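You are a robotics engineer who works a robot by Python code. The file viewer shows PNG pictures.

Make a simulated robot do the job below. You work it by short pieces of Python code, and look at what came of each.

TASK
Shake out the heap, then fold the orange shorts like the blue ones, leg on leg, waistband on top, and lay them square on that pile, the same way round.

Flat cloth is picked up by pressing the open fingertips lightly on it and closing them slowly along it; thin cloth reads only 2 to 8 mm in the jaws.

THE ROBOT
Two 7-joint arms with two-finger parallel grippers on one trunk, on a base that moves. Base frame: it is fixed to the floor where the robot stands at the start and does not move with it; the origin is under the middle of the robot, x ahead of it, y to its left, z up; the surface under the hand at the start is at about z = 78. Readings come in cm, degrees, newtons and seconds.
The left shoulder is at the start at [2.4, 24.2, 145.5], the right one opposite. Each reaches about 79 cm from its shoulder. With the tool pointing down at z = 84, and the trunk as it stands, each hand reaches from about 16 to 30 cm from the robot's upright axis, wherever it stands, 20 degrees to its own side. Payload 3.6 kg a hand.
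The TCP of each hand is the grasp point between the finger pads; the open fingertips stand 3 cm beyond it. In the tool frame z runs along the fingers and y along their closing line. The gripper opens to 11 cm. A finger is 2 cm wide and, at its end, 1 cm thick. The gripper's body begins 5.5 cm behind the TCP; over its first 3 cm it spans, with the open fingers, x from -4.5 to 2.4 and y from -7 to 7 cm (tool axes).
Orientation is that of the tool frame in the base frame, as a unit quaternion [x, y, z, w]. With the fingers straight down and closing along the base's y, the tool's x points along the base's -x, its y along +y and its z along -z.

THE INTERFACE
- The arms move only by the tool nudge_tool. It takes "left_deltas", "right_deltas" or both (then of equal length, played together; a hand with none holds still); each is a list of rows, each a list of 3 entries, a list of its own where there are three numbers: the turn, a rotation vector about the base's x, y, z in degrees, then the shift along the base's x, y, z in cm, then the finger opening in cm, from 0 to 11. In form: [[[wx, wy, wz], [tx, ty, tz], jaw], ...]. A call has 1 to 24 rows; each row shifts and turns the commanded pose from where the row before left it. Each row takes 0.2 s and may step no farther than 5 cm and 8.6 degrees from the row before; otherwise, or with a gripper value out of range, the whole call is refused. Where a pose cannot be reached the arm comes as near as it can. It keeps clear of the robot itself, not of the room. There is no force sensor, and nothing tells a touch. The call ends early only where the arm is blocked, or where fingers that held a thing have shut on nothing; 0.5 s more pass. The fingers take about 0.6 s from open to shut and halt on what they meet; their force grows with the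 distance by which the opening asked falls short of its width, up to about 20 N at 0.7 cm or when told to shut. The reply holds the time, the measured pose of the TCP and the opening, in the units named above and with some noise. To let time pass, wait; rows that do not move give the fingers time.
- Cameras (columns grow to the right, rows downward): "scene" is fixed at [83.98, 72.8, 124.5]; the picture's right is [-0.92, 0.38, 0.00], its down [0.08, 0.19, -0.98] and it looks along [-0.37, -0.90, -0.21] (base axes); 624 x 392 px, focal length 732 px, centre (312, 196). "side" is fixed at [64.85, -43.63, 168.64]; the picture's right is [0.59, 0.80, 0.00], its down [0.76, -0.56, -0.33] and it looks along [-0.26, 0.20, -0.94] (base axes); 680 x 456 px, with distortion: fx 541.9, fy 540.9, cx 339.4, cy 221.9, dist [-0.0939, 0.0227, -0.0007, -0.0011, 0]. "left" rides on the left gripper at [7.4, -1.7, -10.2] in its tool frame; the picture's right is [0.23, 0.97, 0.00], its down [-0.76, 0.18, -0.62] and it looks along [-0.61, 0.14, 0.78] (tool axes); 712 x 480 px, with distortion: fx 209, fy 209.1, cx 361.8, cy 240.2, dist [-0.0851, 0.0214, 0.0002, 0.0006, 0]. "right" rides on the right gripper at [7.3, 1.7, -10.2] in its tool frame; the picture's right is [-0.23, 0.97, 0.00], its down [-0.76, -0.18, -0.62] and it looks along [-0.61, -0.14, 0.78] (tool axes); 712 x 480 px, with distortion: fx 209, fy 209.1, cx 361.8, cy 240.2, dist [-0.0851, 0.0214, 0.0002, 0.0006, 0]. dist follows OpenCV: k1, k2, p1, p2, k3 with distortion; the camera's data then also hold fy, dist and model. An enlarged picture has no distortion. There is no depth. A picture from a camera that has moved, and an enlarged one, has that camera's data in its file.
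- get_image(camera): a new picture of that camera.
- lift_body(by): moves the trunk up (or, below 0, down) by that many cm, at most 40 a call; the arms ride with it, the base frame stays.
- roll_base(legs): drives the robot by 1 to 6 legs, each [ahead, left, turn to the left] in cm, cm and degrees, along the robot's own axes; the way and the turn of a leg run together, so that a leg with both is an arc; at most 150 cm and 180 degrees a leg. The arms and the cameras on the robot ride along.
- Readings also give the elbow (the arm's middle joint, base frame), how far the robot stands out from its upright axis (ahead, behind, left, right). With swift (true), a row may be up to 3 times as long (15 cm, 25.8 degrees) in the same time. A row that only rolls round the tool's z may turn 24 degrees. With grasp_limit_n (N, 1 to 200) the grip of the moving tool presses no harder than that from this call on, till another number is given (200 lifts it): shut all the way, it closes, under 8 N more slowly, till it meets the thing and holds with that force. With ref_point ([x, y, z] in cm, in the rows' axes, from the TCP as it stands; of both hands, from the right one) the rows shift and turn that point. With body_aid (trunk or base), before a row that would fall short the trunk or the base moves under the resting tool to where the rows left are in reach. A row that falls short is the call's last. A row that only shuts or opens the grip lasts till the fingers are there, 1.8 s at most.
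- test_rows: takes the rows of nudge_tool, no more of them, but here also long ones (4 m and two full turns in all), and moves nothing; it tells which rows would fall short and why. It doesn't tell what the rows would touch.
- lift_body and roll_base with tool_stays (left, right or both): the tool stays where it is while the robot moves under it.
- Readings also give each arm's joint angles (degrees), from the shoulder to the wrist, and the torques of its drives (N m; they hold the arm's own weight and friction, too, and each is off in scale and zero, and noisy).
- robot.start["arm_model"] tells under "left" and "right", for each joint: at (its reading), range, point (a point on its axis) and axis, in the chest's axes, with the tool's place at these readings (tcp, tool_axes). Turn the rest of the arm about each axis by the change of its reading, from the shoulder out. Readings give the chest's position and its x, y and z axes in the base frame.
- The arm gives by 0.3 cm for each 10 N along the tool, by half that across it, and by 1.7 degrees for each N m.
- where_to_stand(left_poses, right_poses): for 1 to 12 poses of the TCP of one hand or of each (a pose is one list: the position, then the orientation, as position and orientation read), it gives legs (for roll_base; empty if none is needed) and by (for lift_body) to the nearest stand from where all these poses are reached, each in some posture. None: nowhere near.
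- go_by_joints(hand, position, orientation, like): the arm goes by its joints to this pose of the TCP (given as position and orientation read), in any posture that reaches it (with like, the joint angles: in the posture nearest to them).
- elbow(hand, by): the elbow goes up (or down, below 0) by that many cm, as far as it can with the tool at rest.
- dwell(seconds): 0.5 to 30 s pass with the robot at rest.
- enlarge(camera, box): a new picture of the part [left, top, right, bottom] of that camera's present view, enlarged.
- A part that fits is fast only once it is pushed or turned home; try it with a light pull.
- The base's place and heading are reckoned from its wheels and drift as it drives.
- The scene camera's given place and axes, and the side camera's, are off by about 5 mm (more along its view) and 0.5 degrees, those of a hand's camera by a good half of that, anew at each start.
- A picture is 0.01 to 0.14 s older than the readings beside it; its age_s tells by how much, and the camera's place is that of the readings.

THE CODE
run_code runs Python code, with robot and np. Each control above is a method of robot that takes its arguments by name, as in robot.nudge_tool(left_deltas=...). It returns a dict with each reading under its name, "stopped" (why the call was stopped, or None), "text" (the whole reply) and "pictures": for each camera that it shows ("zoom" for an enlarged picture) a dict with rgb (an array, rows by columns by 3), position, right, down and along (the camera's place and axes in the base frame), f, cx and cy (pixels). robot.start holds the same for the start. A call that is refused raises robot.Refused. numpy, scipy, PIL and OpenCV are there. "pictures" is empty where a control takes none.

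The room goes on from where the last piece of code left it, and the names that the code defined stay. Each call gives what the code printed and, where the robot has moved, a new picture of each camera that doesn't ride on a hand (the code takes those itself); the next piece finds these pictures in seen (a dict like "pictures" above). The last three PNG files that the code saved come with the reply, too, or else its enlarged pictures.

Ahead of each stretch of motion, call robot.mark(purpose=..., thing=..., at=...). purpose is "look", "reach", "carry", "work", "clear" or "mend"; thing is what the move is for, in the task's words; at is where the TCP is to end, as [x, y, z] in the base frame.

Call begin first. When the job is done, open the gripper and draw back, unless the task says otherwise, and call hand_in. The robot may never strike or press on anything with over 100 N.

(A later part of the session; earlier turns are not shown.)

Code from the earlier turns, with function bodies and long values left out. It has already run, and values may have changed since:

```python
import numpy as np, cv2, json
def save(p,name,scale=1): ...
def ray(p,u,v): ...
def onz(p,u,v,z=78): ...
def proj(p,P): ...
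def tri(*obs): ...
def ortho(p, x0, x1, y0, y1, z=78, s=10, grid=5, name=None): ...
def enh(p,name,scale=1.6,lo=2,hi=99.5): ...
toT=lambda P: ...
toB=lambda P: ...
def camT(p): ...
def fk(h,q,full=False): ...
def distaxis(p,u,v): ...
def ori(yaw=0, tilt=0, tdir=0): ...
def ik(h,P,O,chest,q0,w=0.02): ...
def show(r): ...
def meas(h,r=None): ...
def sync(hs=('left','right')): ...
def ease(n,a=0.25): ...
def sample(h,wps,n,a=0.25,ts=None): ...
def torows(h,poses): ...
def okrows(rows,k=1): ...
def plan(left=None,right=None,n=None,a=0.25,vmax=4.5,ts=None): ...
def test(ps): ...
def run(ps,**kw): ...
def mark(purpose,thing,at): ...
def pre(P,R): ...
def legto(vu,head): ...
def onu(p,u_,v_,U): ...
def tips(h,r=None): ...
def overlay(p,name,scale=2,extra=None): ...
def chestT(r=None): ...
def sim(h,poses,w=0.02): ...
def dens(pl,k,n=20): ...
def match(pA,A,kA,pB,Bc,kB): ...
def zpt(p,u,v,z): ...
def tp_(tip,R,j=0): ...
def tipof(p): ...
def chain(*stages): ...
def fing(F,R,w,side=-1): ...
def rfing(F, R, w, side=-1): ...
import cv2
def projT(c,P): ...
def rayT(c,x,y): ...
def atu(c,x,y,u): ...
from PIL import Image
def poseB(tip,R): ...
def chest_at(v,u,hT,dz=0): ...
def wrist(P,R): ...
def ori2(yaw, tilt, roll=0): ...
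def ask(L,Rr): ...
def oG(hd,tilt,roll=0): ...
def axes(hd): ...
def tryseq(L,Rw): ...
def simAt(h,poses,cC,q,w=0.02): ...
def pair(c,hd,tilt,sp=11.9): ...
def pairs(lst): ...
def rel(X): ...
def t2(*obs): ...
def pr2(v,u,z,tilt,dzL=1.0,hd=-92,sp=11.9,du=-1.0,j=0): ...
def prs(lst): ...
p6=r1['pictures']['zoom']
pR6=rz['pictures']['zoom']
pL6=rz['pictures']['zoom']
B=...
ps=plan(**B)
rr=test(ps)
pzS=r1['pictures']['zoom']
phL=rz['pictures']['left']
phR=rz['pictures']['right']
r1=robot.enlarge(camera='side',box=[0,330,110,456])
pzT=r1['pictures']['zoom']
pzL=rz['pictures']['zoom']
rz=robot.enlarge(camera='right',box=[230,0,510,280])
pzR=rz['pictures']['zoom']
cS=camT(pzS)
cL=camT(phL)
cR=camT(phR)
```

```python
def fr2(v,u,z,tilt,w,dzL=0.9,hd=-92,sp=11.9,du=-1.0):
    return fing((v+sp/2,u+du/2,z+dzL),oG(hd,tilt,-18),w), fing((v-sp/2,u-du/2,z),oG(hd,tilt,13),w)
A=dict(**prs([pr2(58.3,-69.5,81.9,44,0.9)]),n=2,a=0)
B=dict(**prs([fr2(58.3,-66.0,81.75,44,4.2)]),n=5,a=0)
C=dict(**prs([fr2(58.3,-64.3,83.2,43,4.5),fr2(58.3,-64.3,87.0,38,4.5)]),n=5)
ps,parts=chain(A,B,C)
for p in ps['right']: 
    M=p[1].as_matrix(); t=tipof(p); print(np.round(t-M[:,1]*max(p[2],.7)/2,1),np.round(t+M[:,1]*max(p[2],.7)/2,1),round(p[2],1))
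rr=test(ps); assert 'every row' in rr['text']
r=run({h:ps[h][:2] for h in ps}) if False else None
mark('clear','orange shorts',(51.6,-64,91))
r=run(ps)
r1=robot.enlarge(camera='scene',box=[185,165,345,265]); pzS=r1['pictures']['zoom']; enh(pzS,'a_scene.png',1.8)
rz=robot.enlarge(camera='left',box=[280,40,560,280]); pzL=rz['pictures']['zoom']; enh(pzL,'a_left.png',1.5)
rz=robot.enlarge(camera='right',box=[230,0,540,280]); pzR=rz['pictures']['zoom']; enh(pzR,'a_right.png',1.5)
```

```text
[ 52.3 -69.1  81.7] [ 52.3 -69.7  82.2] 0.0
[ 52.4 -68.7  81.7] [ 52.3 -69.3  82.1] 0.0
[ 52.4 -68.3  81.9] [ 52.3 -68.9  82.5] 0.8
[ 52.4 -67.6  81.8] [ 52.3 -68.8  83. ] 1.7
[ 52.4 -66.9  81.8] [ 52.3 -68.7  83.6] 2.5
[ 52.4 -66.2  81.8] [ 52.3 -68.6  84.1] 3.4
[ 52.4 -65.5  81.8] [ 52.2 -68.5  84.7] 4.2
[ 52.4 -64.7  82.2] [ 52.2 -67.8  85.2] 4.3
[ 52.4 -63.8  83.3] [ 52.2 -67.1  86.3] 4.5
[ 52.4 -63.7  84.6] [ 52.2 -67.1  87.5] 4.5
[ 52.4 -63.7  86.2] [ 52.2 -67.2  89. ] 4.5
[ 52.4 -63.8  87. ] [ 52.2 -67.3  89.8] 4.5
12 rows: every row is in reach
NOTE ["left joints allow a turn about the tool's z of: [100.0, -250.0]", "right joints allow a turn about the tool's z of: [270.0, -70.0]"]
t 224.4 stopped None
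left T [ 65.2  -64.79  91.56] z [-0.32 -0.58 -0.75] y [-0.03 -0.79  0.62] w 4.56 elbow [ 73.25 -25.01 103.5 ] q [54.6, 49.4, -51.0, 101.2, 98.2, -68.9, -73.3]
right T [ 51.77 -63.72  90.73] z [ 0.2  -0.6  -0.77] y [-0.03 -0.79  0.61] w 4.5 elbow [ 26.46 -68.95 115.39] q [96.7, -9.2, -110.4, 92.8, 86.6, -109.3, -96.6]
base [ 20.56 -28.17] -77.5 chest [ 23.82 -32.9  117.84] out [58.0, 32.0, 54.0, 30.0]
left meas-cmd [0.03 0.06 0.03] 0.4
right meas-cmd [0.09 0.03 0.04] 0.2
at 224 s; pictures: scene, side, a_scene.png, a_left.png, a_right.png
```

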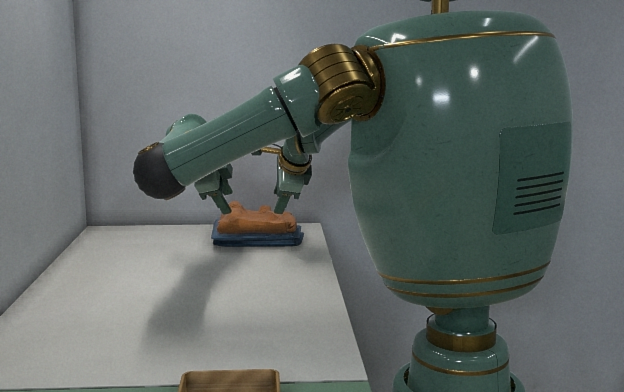

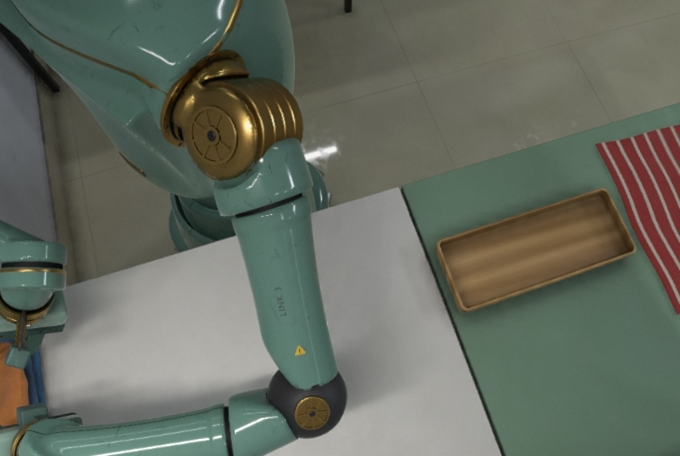

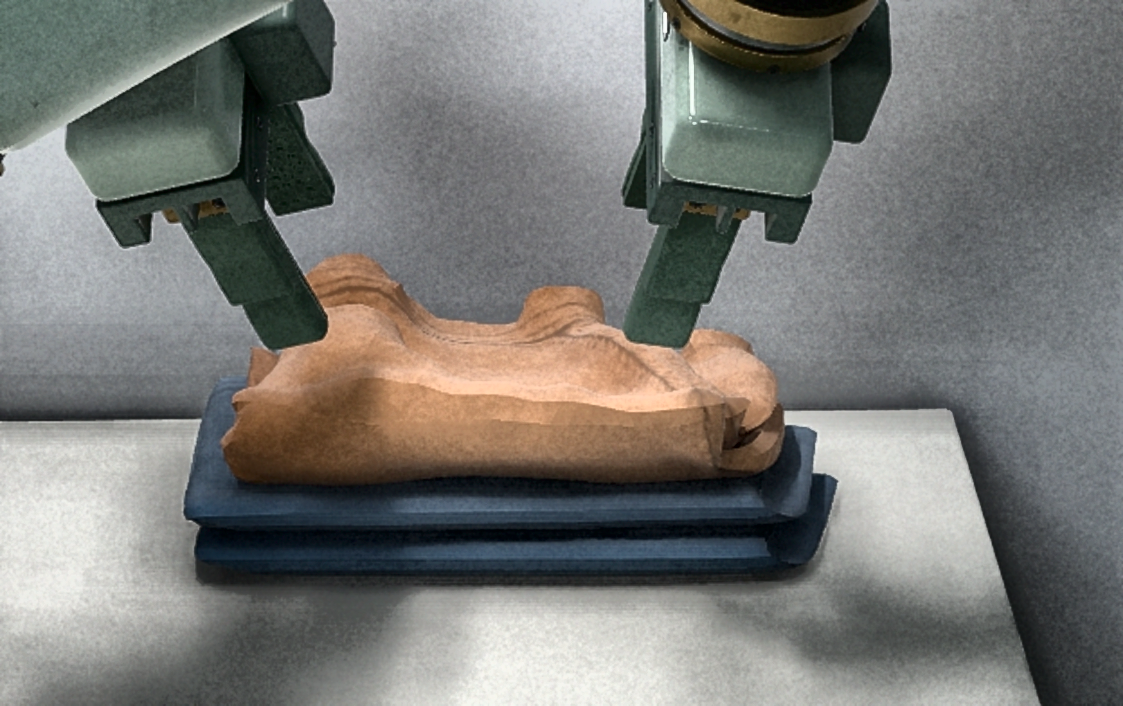

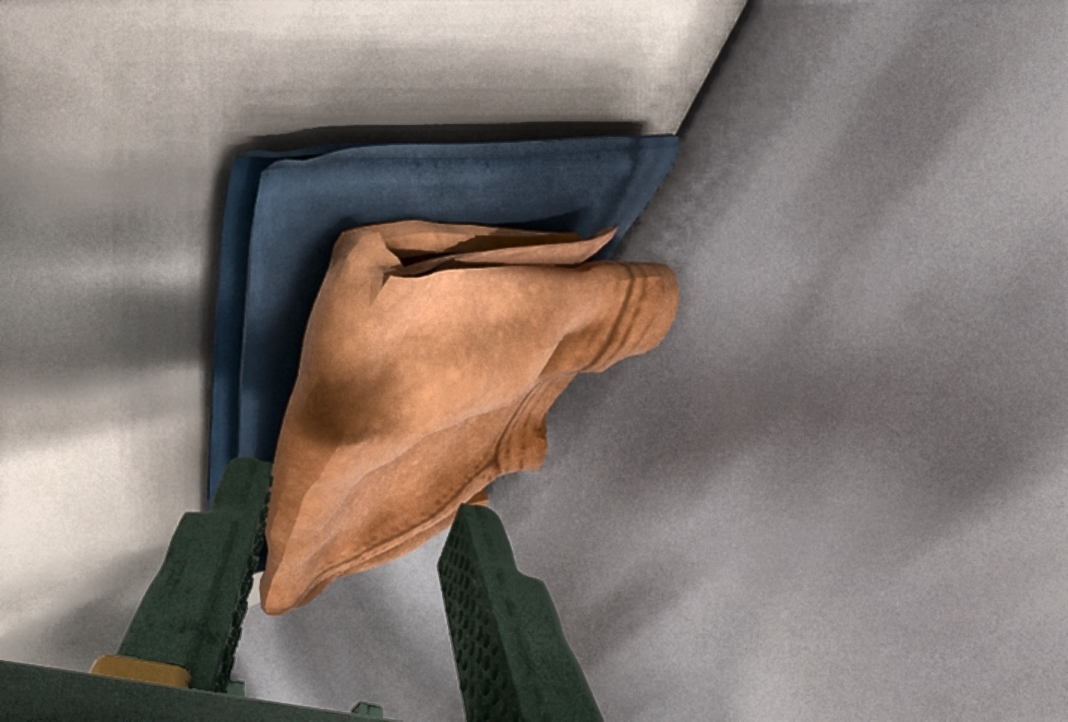

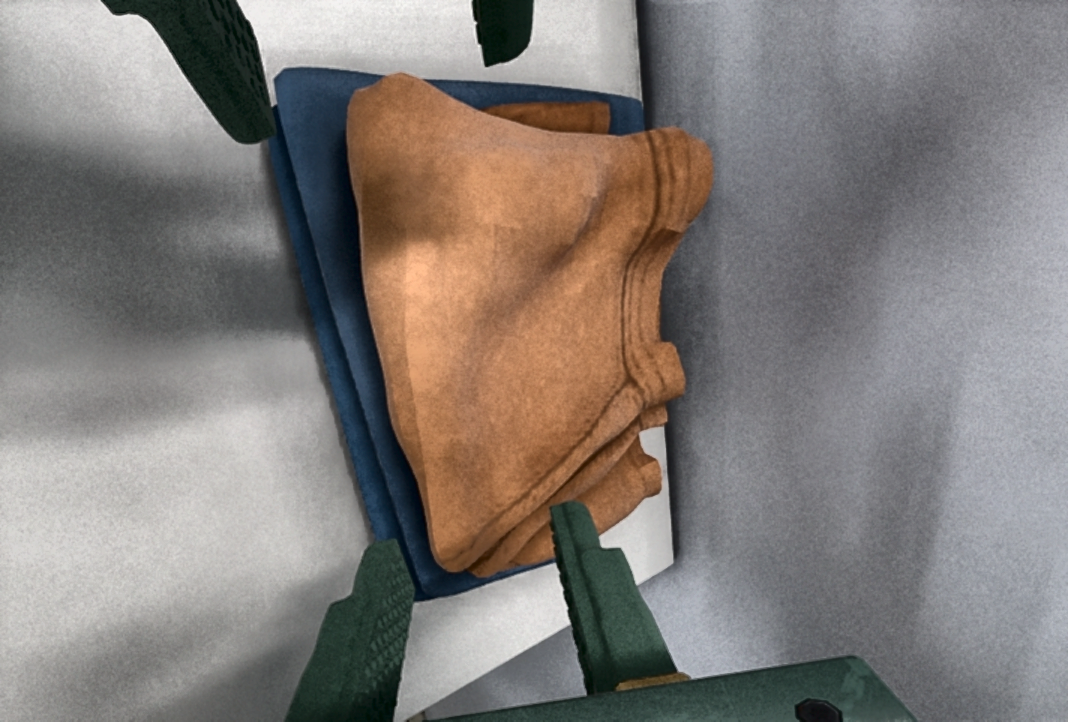

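```python
cS=camT(pzS); cL=camT(pzL); cR=camT(pzR)
# bring the scene camera into the hands' told frame (odometry drift): fit on fingertips
tl0,tr0=tips('left')[0].mean(0),tips('right')[0].mean(0)
print(tl0,atu(cS,292/1.8,340/1.8,tl0[1]),tr0,atu(cS,657/1.8,340/1.8,tr0[1]))
def shift(c,d):
    c=dict(c); c['position']=np.array(c['position'])+d; return c
cS2=shift(cS,np.array([-1.3,0,0.0])); cL2=shift(cL,np.array([0,0.6,-0.8]))
for nm,obs in [('waist far tip',[(cL2,678/1.5,297/1.5),(cR,712/1.5,160/1.5)]),
   ('waist near hump a',[(cL2,543/1.5,467/1.5),(cR,683/1.5,393/1.5)]),
   ('waist near hump a+S',[(cL2,543/1.5,467/1.5),(cR,683/1.5,393/1.5),(cS2,600/1.8,290/1.8)]),
   ('waist near hump b',[(cL2,546/1.5,428/1.5),(cR,674/1.5,343/1.5),(cS2,535/1.8,289/1.8)]),
   ('hem far up',[(cL2,615/1.5,228/1.5),(cR,609/1.5,103/1.5),(cS2,251/1.8,348/1.8)]),
   ('blue waist far',[(cL2,678/1.5,136/1.5),(cR,640/1.5,100/1.5),(cS2,216/1.8,379/1.8)]),
   ('blue fold far',[(cL2,263/1.5,166/1.5),(cR,277/1.5,72/1.5),(cS2,186/1.8,515/1.8)]),
   ('or fold far',[(cL2,340/1.5,235/1.5),(cR,352/1.5,97/1.5),(cS2,228/1.8,470/1.8)]),
   ('or fold near',[(cL2,272/1.5,612/1.5),(cR,448/1.5,570/1.5),(cS2,718/1.8,415/1.8)]),
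   ('waist far top',[(cR,690/1.5,170/1.5),(cS2,352/1.8,255/1.8)]),
   ]:
    X,e=t2(*obs); print(nm,np.round(X,1),e)
a=ortho(cR,42,74,-92,-60,z=82.5,s=20,grid=2,name='o.png')
```

```text
[ 64.31 -64.33  87.6 ] [ 65.09 -64.33  86.52] [ 52.46 -63.36  86.73] [ 53.46 -63.36  86.58]
waist far tip [ 63.3 -87.6  83. ] 0.38
waist near hump a [ 53.4 -84.7  83. ] 0.62
waist near hump a+S [ 53.7 -84.2  83.3] 0.74
waist near hump b [ 56.2 -83.7  83.1] 0.55
hem far up [ 66.1 -82.1  81.8] 0.44
blue waist far [ 67.8 -88.   79.1] 0.64
blue fold far [ 67.7 -68.   79.5] 0.36
or fold far [ 66.4 -70.   80.6] 0.19
or fold near [ 50.1 -67.2  83.1] 0.23
waist far top [ 62.4 -81.9  85.3] 0.28
at 224 s; pictures: o.png
```

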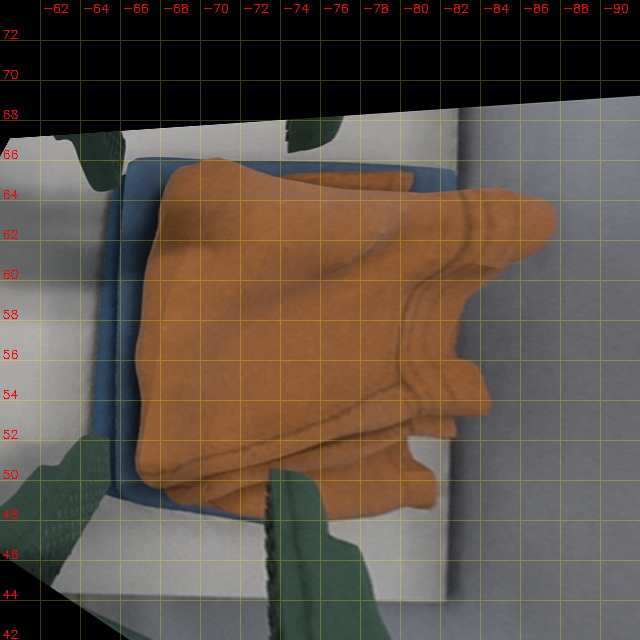

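```python
RLp=oG(-92,48,-17); RRp=oG(-92,48,20)
tL=np.array([63.2,-85.8,82.1]); tR=np.array([54.0,-84.2,81.4])
A=dict(left=[tp_((63.7,-75,90.2),oG(-92,43,-18),1.5),tp_(tL+[0,0.8,6.2],RLp,0),tp_(tL,RLp,0)],
       right=[tp_((53.0,-74,89.2),oG(-92,43,17),1.5),tp_(tR+[0,0.8,5.8],RRp,0),tp_(tR,RRp,0)],n=12,ts=[0.3,0.62,1.0])
H=dict(left=[tp_(tL,RLp,0)],right=[tp_(tR,RRp,0)],n=3)
U=dict(left=[tp_(tL+[0,0.6,4.5],RLp,0),tp_(tL+[0.3,6,9.5],oG(-92,44,-17),0)],right=[tp_(tR+[0,0.6,4.5],RRp,0),tp_(tR+[-0.6,6,9.5],oG(-92,44,18),0)],n=6)
ps,parts=chain(A,H,U)
print([okrows(torows(h,ps[h])) for h in ps])
rr=test(ps)
for h in ('left','right'):
    for q,e,el in sim(h,ps[h])[2::3]: print(h,np.round(q),round(e,2),np.round(el))
assert 'every row' in rr['text']
mark('work','orange shorts: pat the waistband flat',tuple(ps['right'][12][0]))
r=run(ps)
r1=robot.enlarge(camera='scene',box=[185,165,345,265]); pzS=r1['pictures']['zoom']; enh(pzS,'a_scene.png',1.8)
rz=robot.get_image(camera='left'); phL=rz['pictures']['left']; enh(phL,'a_left.png',1.5)
rz=robot.get_image(camera='right'); phR=rz['pictures']['right']; enh(phR,'a_right.png',1.5)
```

```text
[True, True]
21 rows: every row is in reach
left [ 58.  41. -51.  92.  97. -68. -77.] 0.0 [ 72. -29. 103.]
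left [ 65.  23. -51.  65.  94. -63. -91.] 0.0 [ 67. -39. 103.]
left [  65.   14.  -49.   49.   94.  -57. -105.] 0.0 [ 64. -42. 102.]
left [  64.   10.  -47.   40.   96.  -54. -115.] 0.0 [ 62. -43. 102.]
left [  64.   10.  -47.   40.   96.  -54. -115.] 0.0 [ 62. -43. 102.]
left [ 66.  17. -50.  56.  93. -60. -98.] 0.0 [ 65. -41. 103.]
left [ 66.  28. -52.  75.  95. -67. -82.] 0.0 [ 69. -37. 103.]
right [  97.   -4. -111.   92.   79. -104. -104.] 0.0 [ 24. -71. 115.]
right [  96.    2. -114.   82.   63.  -87. -119.] 0.0 [ 22. -73. 115.]
right [  91.    1. -117.   74.   55.  -79. -122.] 0.0 [ 22. -72. 112.]
right [  88.   -0. -119.   69.   52.  -75. -122.] 0.0 [ 22. -72. 110.]
right [  88.   -0. -119.   69.   52.  -75. -122.] 0.0 [ 22. -72. 110.]
right [  94.    2. -115.   78.   59.  -82. -122.] 0.0 [ 22. -73. 114.]
right [  99.    2. -112.   88.   71.  -93. -116.] 0.0 [ 22. -73. 117.]
NOTE ["left joints allow a turn about the tool's z of: [90.0, -250.0]", "right joints allow a turn about the tool's z of: [340.0, -60.0]"]
t 229.1 stopped None
left T [ 64.38 -77.76  93.61] z [-0.31 -0.65 -0.69] y [-0.02 -0.72  0.69] w 0.0 elbow [ 69.18 -36.58 103.23] q [65.4, 28.2, -51.7, 75.5, 93.9, -67.7, -81.3]
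right T [ 52.64 -76.19  93.02] z [ 0.28 -0.67 -0.69] y [-0.02 -0.72  0.69] w 0.0 elbow [ 21.72 -73.01 116.  ] q [98.1, 2.1, -110.1, 87.5, 70.7, -94.5, -116.5]
base [ 20.56 -28.17] -77.5 chest [ 23.83 -32.92 117.79] out [68.0, 32.0, 45.0, 30.0]
left meas-cmd [-0.07  0.08 -0.05] 0.4
right meas-cmd [ 0.09 -0.    0.07] 0.2
at 229 s; pictures: scene, side, a_scene.png, a_left.png, a_right.png
```

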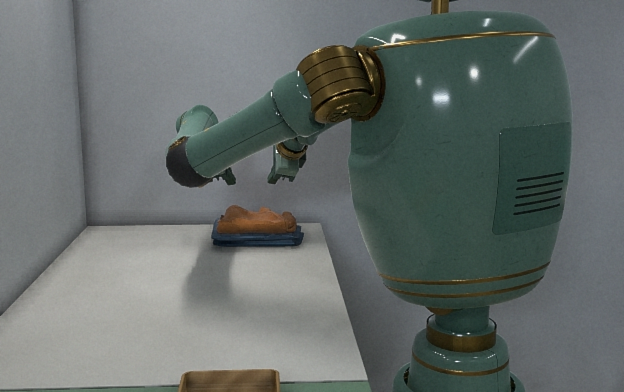

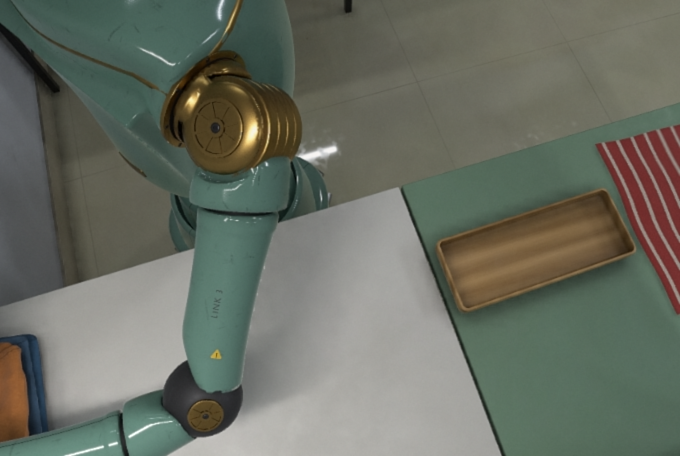

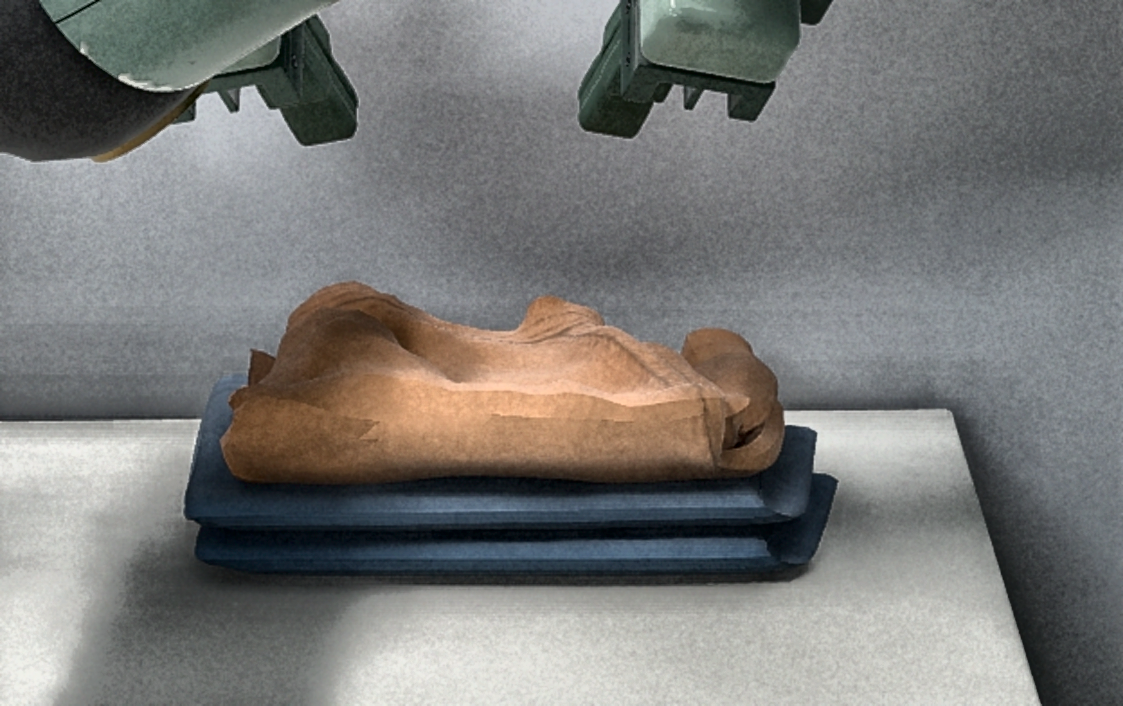

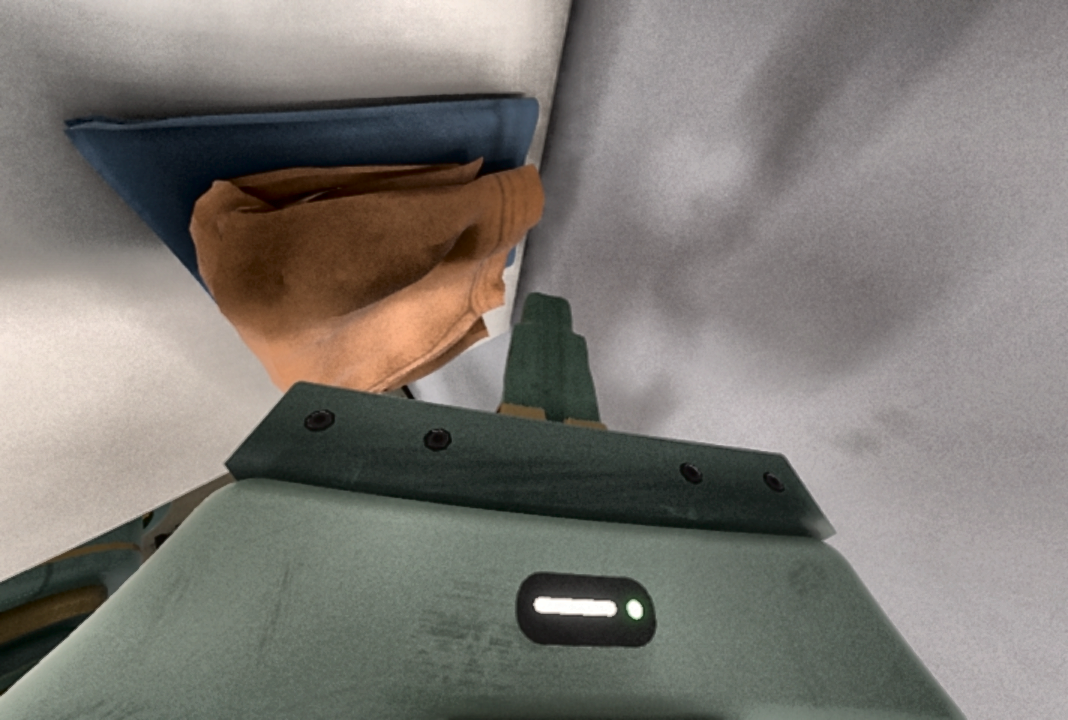

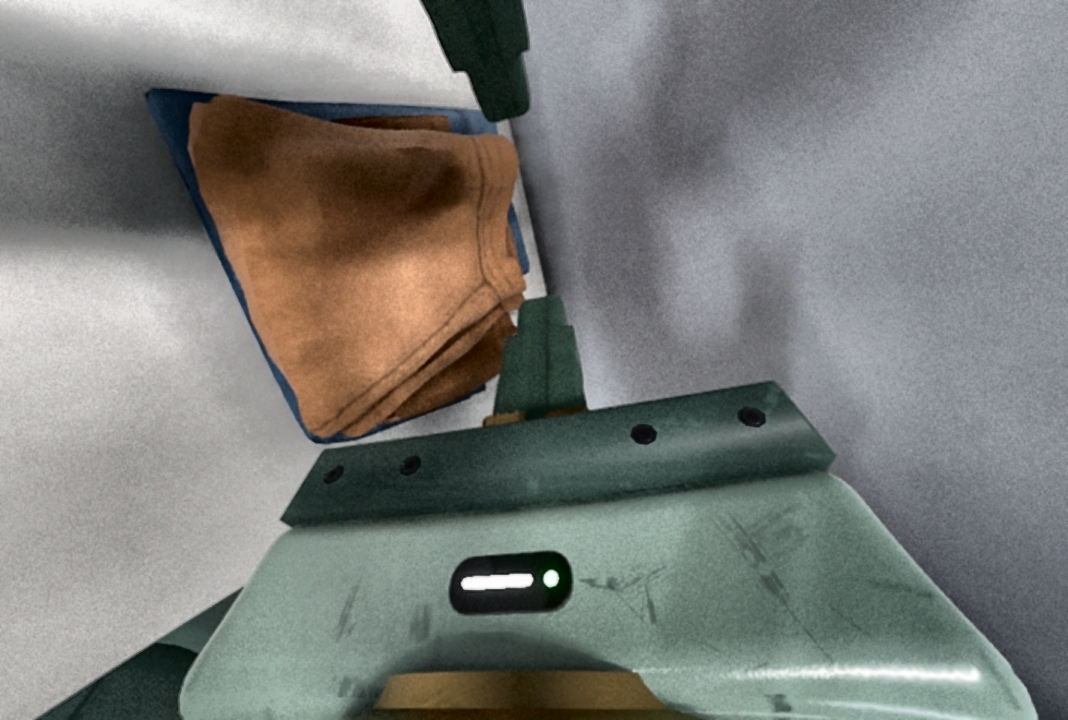

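```python
cS=camT(pzS); cS2=shift(cS,np.array([-1.1,0,0.0]))
rz=robot.enlarge(camera='right',box=[80,40,380,310]); pzR=rz['pictures']['zoom']; enh(pzR,'a_right.png',1.8)
rz=robot.enlarge(camera='left',box=[30,40,390,290]); pzL=rz['pictures']['zoom']; enh(pzL,'a_left.png',1.5)
cR=camT(pzR)
a=ortho(cR,42,74,-92,-60,z=82.0,s=18,grid=2); b=ortho(cR,42,74,-92,-60,z=79.8,s=18,grid=2)
Image.fromarray(np.clip(np.hstack([a,b]).astype(float)*1.25,0,255).astype(np.uint8)).save('o.png')
```

```text
at 229 s; pictures: a_right.png, a_left.png, o.png
```

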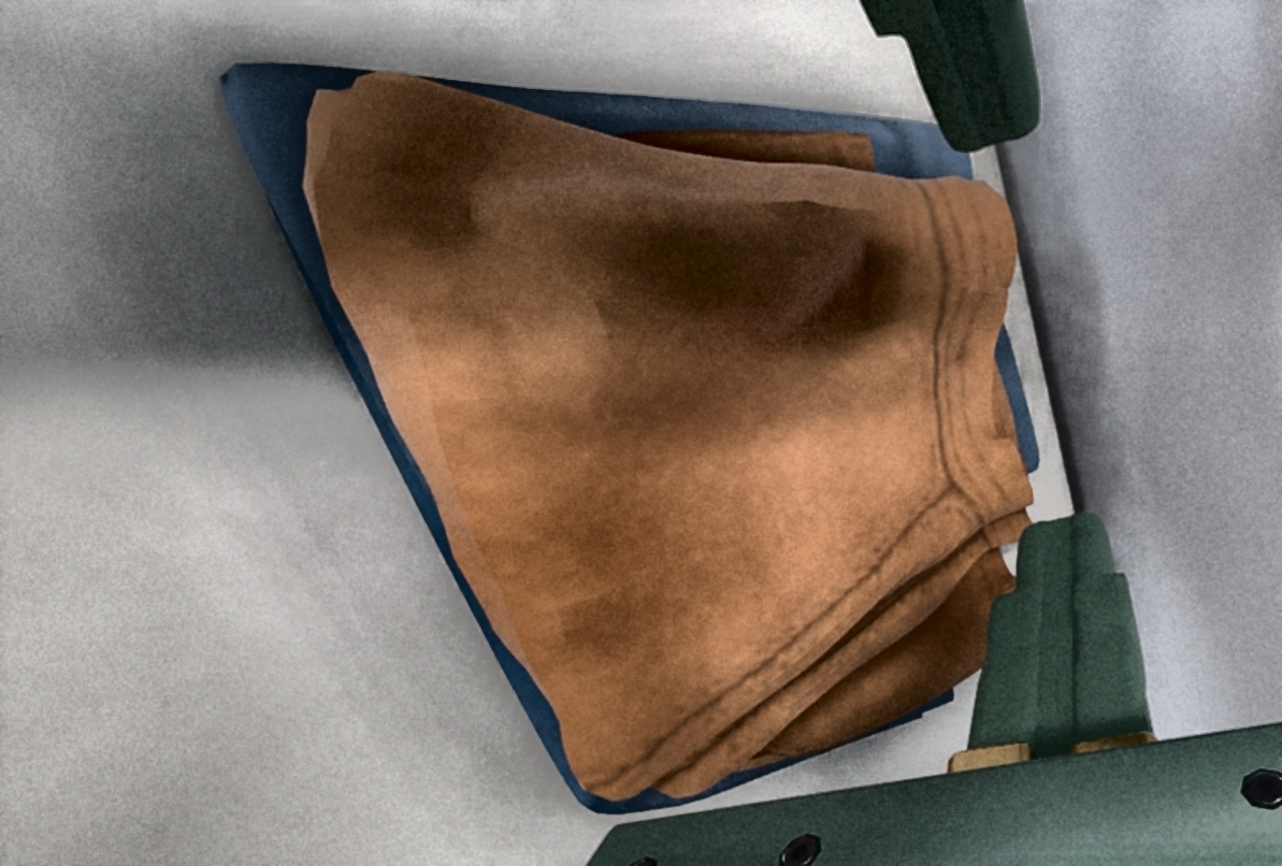

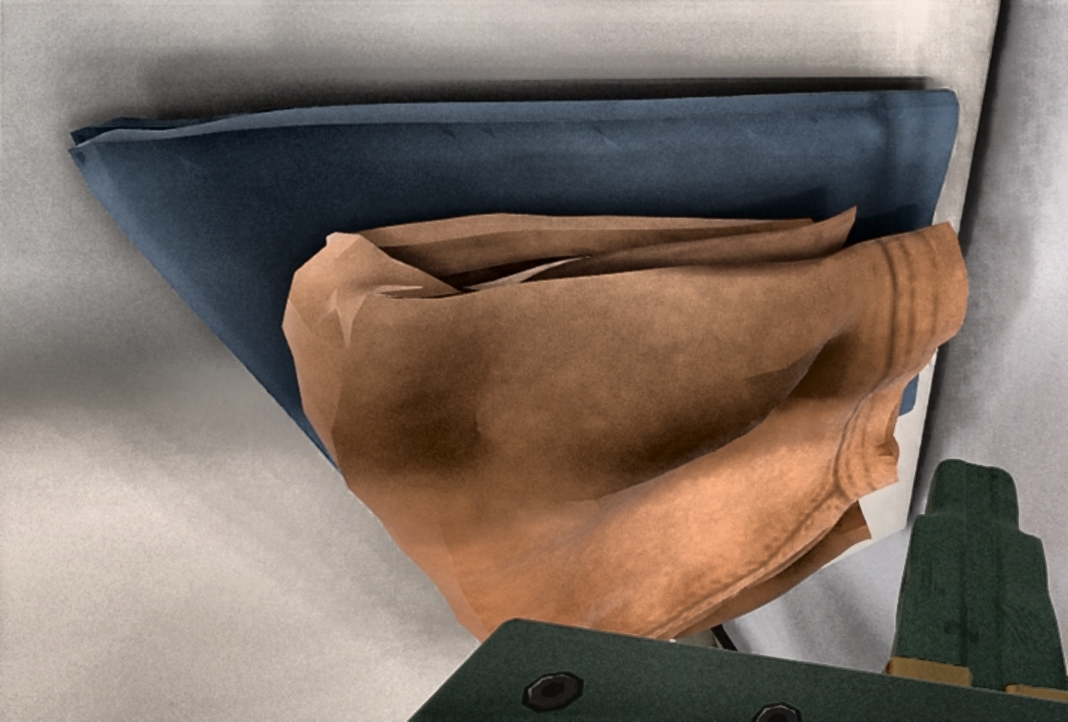

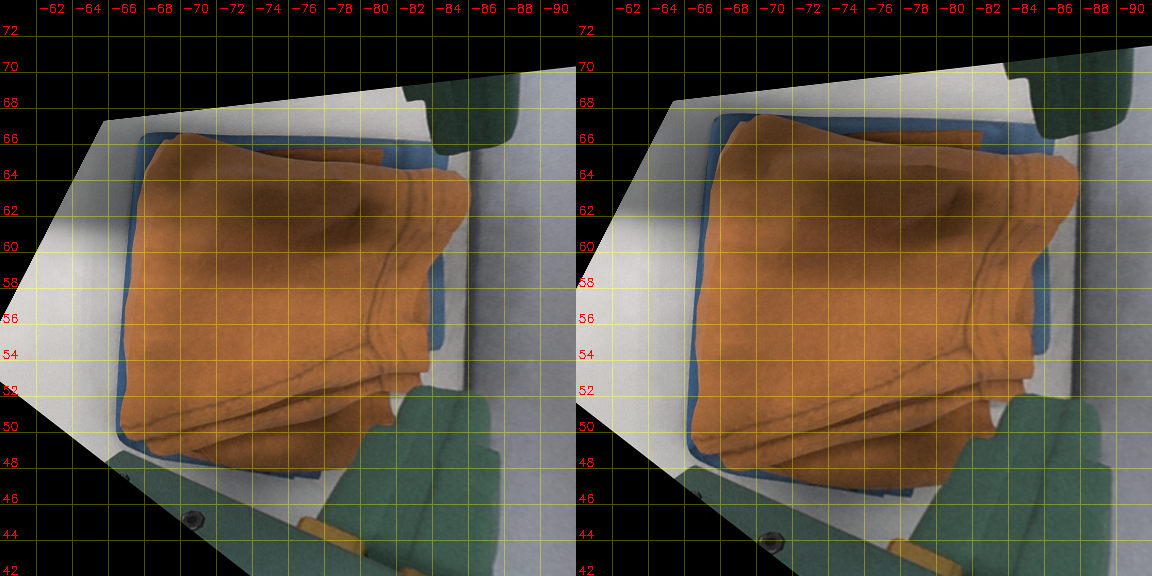

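```python
ps=plan(left=[tp_((71,-60,103),oG(-92,25,-12),8)],right=[tp_((50,-62,103),oG(-92,25,12),8)],n=8,a=0.35)
print([okrows(torows(h,ps[h])) for h in ps])
rr=test(ps)
for h in ('left','right'):
    for q,e,el in sim(h,ps[h])[1::3]: print(h,np.round(q),round(e,2),np.round(el))
assert 'every row' in rr['text']
mark('clear','orange shorts',tuple(ps['right'][-1][0]))
r=run(ps)
r1=robot.enlarge(camera='scene',box=[185,175,345,275]); pzS=r1['pictures']['zoom']; enh(pzS,'a_scene.png',1.6)
s0=robot.start['pictures']; 
n1=robot.get_image(camera='scene')['pictures']['scene']['rgb']; n2=robot.get_image(camera='side')['pictures']['side']['rgb']
top=np.hstack([s0['scene']['rgb'],n1]); bot=np.hstack([s0['side']['rgb'],n2]); 
top=cv2.resize(top,(bot.shape[1],int(top.shape[0]*bot.shape[1]/top.shape[1])))
Image.fromarray(np.vstack([top,bot])).save('cmp.png')
rz=robot.get_image(camera='right'); enh(rz['pictures']['right'],'a_right.png',1.5)
```

```text
[True, True]
8 rows: every row is in reach
left [ 67.  34. -52.  82.  97. -73. -75.] 0.0 [ 71. -34. 104.]
left [ 74.  50. -54.  97. 113. -90. -61.] 0.0 [ 75. -28. 110.]
left [  80.   59.  -55.  102.  125. -101.  -55.] 0.0 [ 77. -24. 113.]
right [ 101.    2. -108.   92.   78.  -99. -113.] 0.0 [ 22. -73. 118.]
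right [ 111.   -0. -102.  100.  101. -106. -105.] 0.0 [ 23. -72. 124.]
right [ 118.   -2.  -97.  102.  115. -107. -100.] 0.0 [ 23. -70. 127.]
NOTE ["left joints allow a turn about the tool's z of: [150.0, -240.0]", "right joints allow a turn about the tool's z of: [310.0, -80.0]"]
t 231.2 stopped None
left T [ 71.7  -58.71 105.67] z [-0.23 -0.41 -0.89] y [-0.03 -0.91  0.42] w 8.0 elbow [ 76.48 -23.6  113.  ] q [79.1, 59.4, -54.3, 102.0, 125.0, -101.3, -55.0]
right T [ 49.51 -60.65 105.68] z [ 0.19 -0.42 -0.89] y [-0.03 -0.9   0.42] w 8.0 elbow [ 23.27 -70.15 126.8 ] q [117.0, -2.6, -96.0, 102.0, 115.5, -109.1, -99.6]
base [ 20.56 -28.17] -77.5 chest [ 23.83 -32.92 117.79] out [57.0, 32.0, 58.0, 30.0]
left meas-cmd [0.04 0.07 0.01] 0.2
right meas-cmd [0.09 0.08 0.02] 0.2
at 231 s; pictures: scene, side, a_scene.png, cmp.png, a_right.png
```

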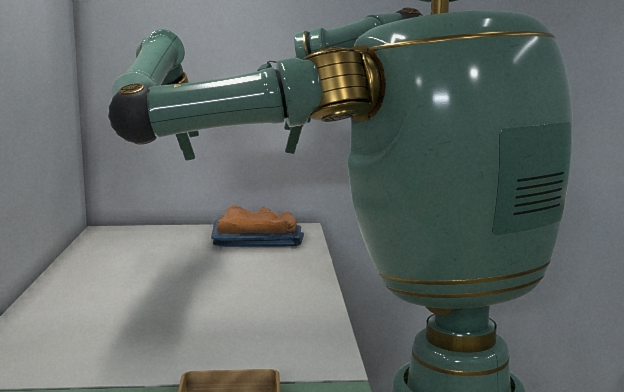

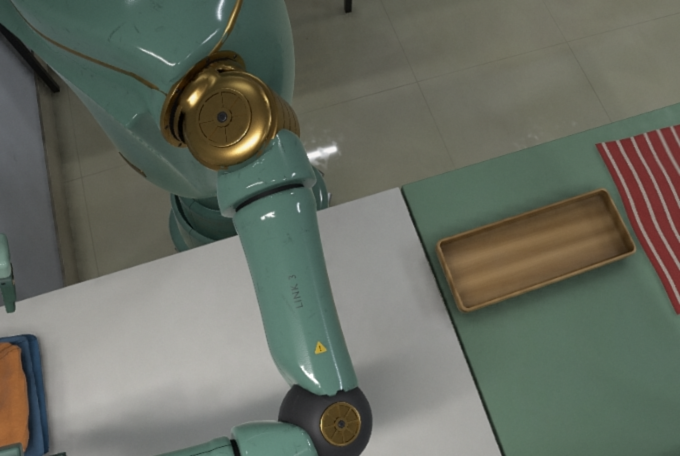

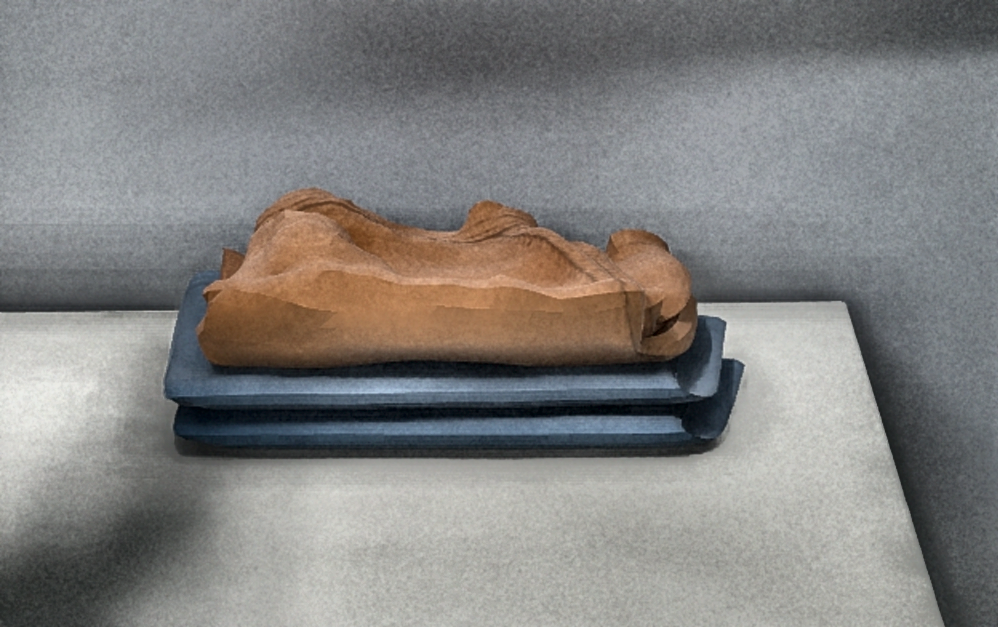

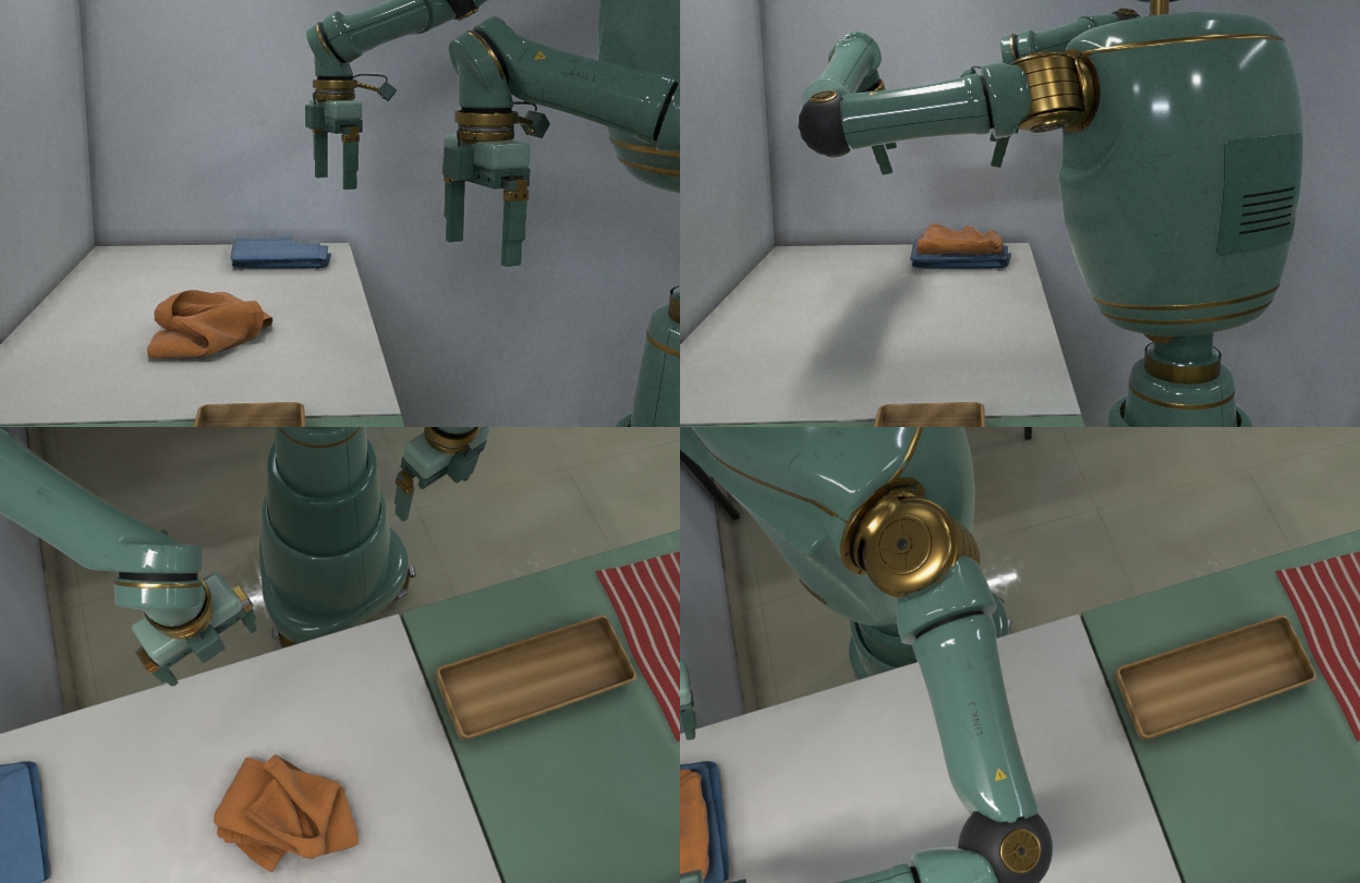

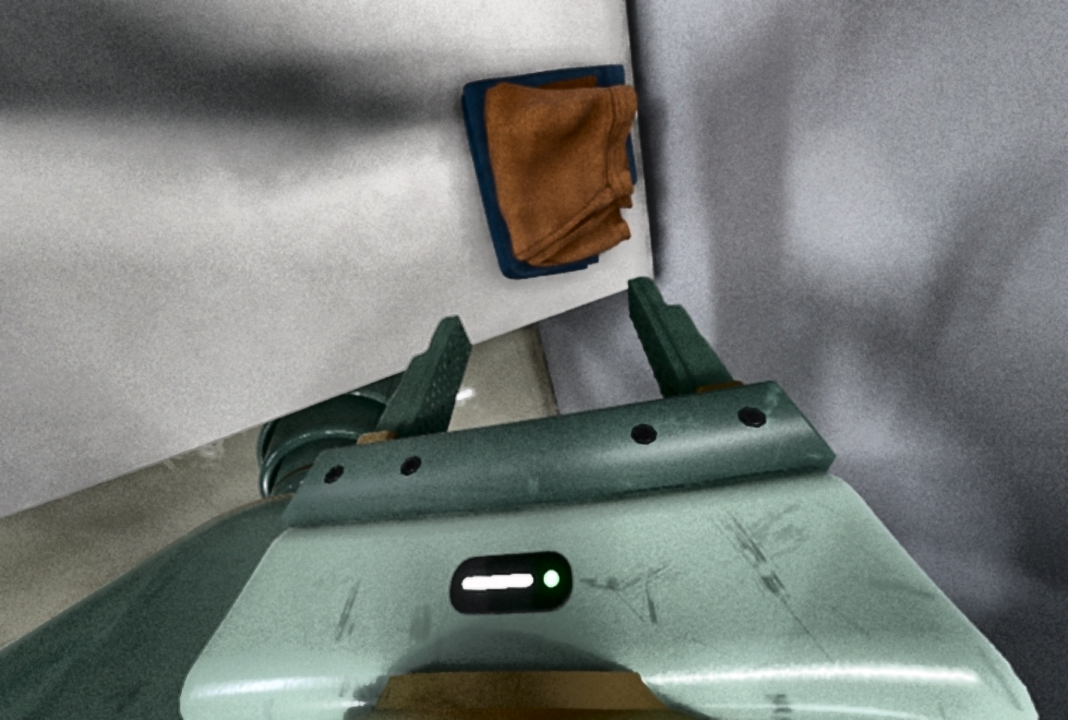

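Request:
hand_in()

```text
Handed in.
```

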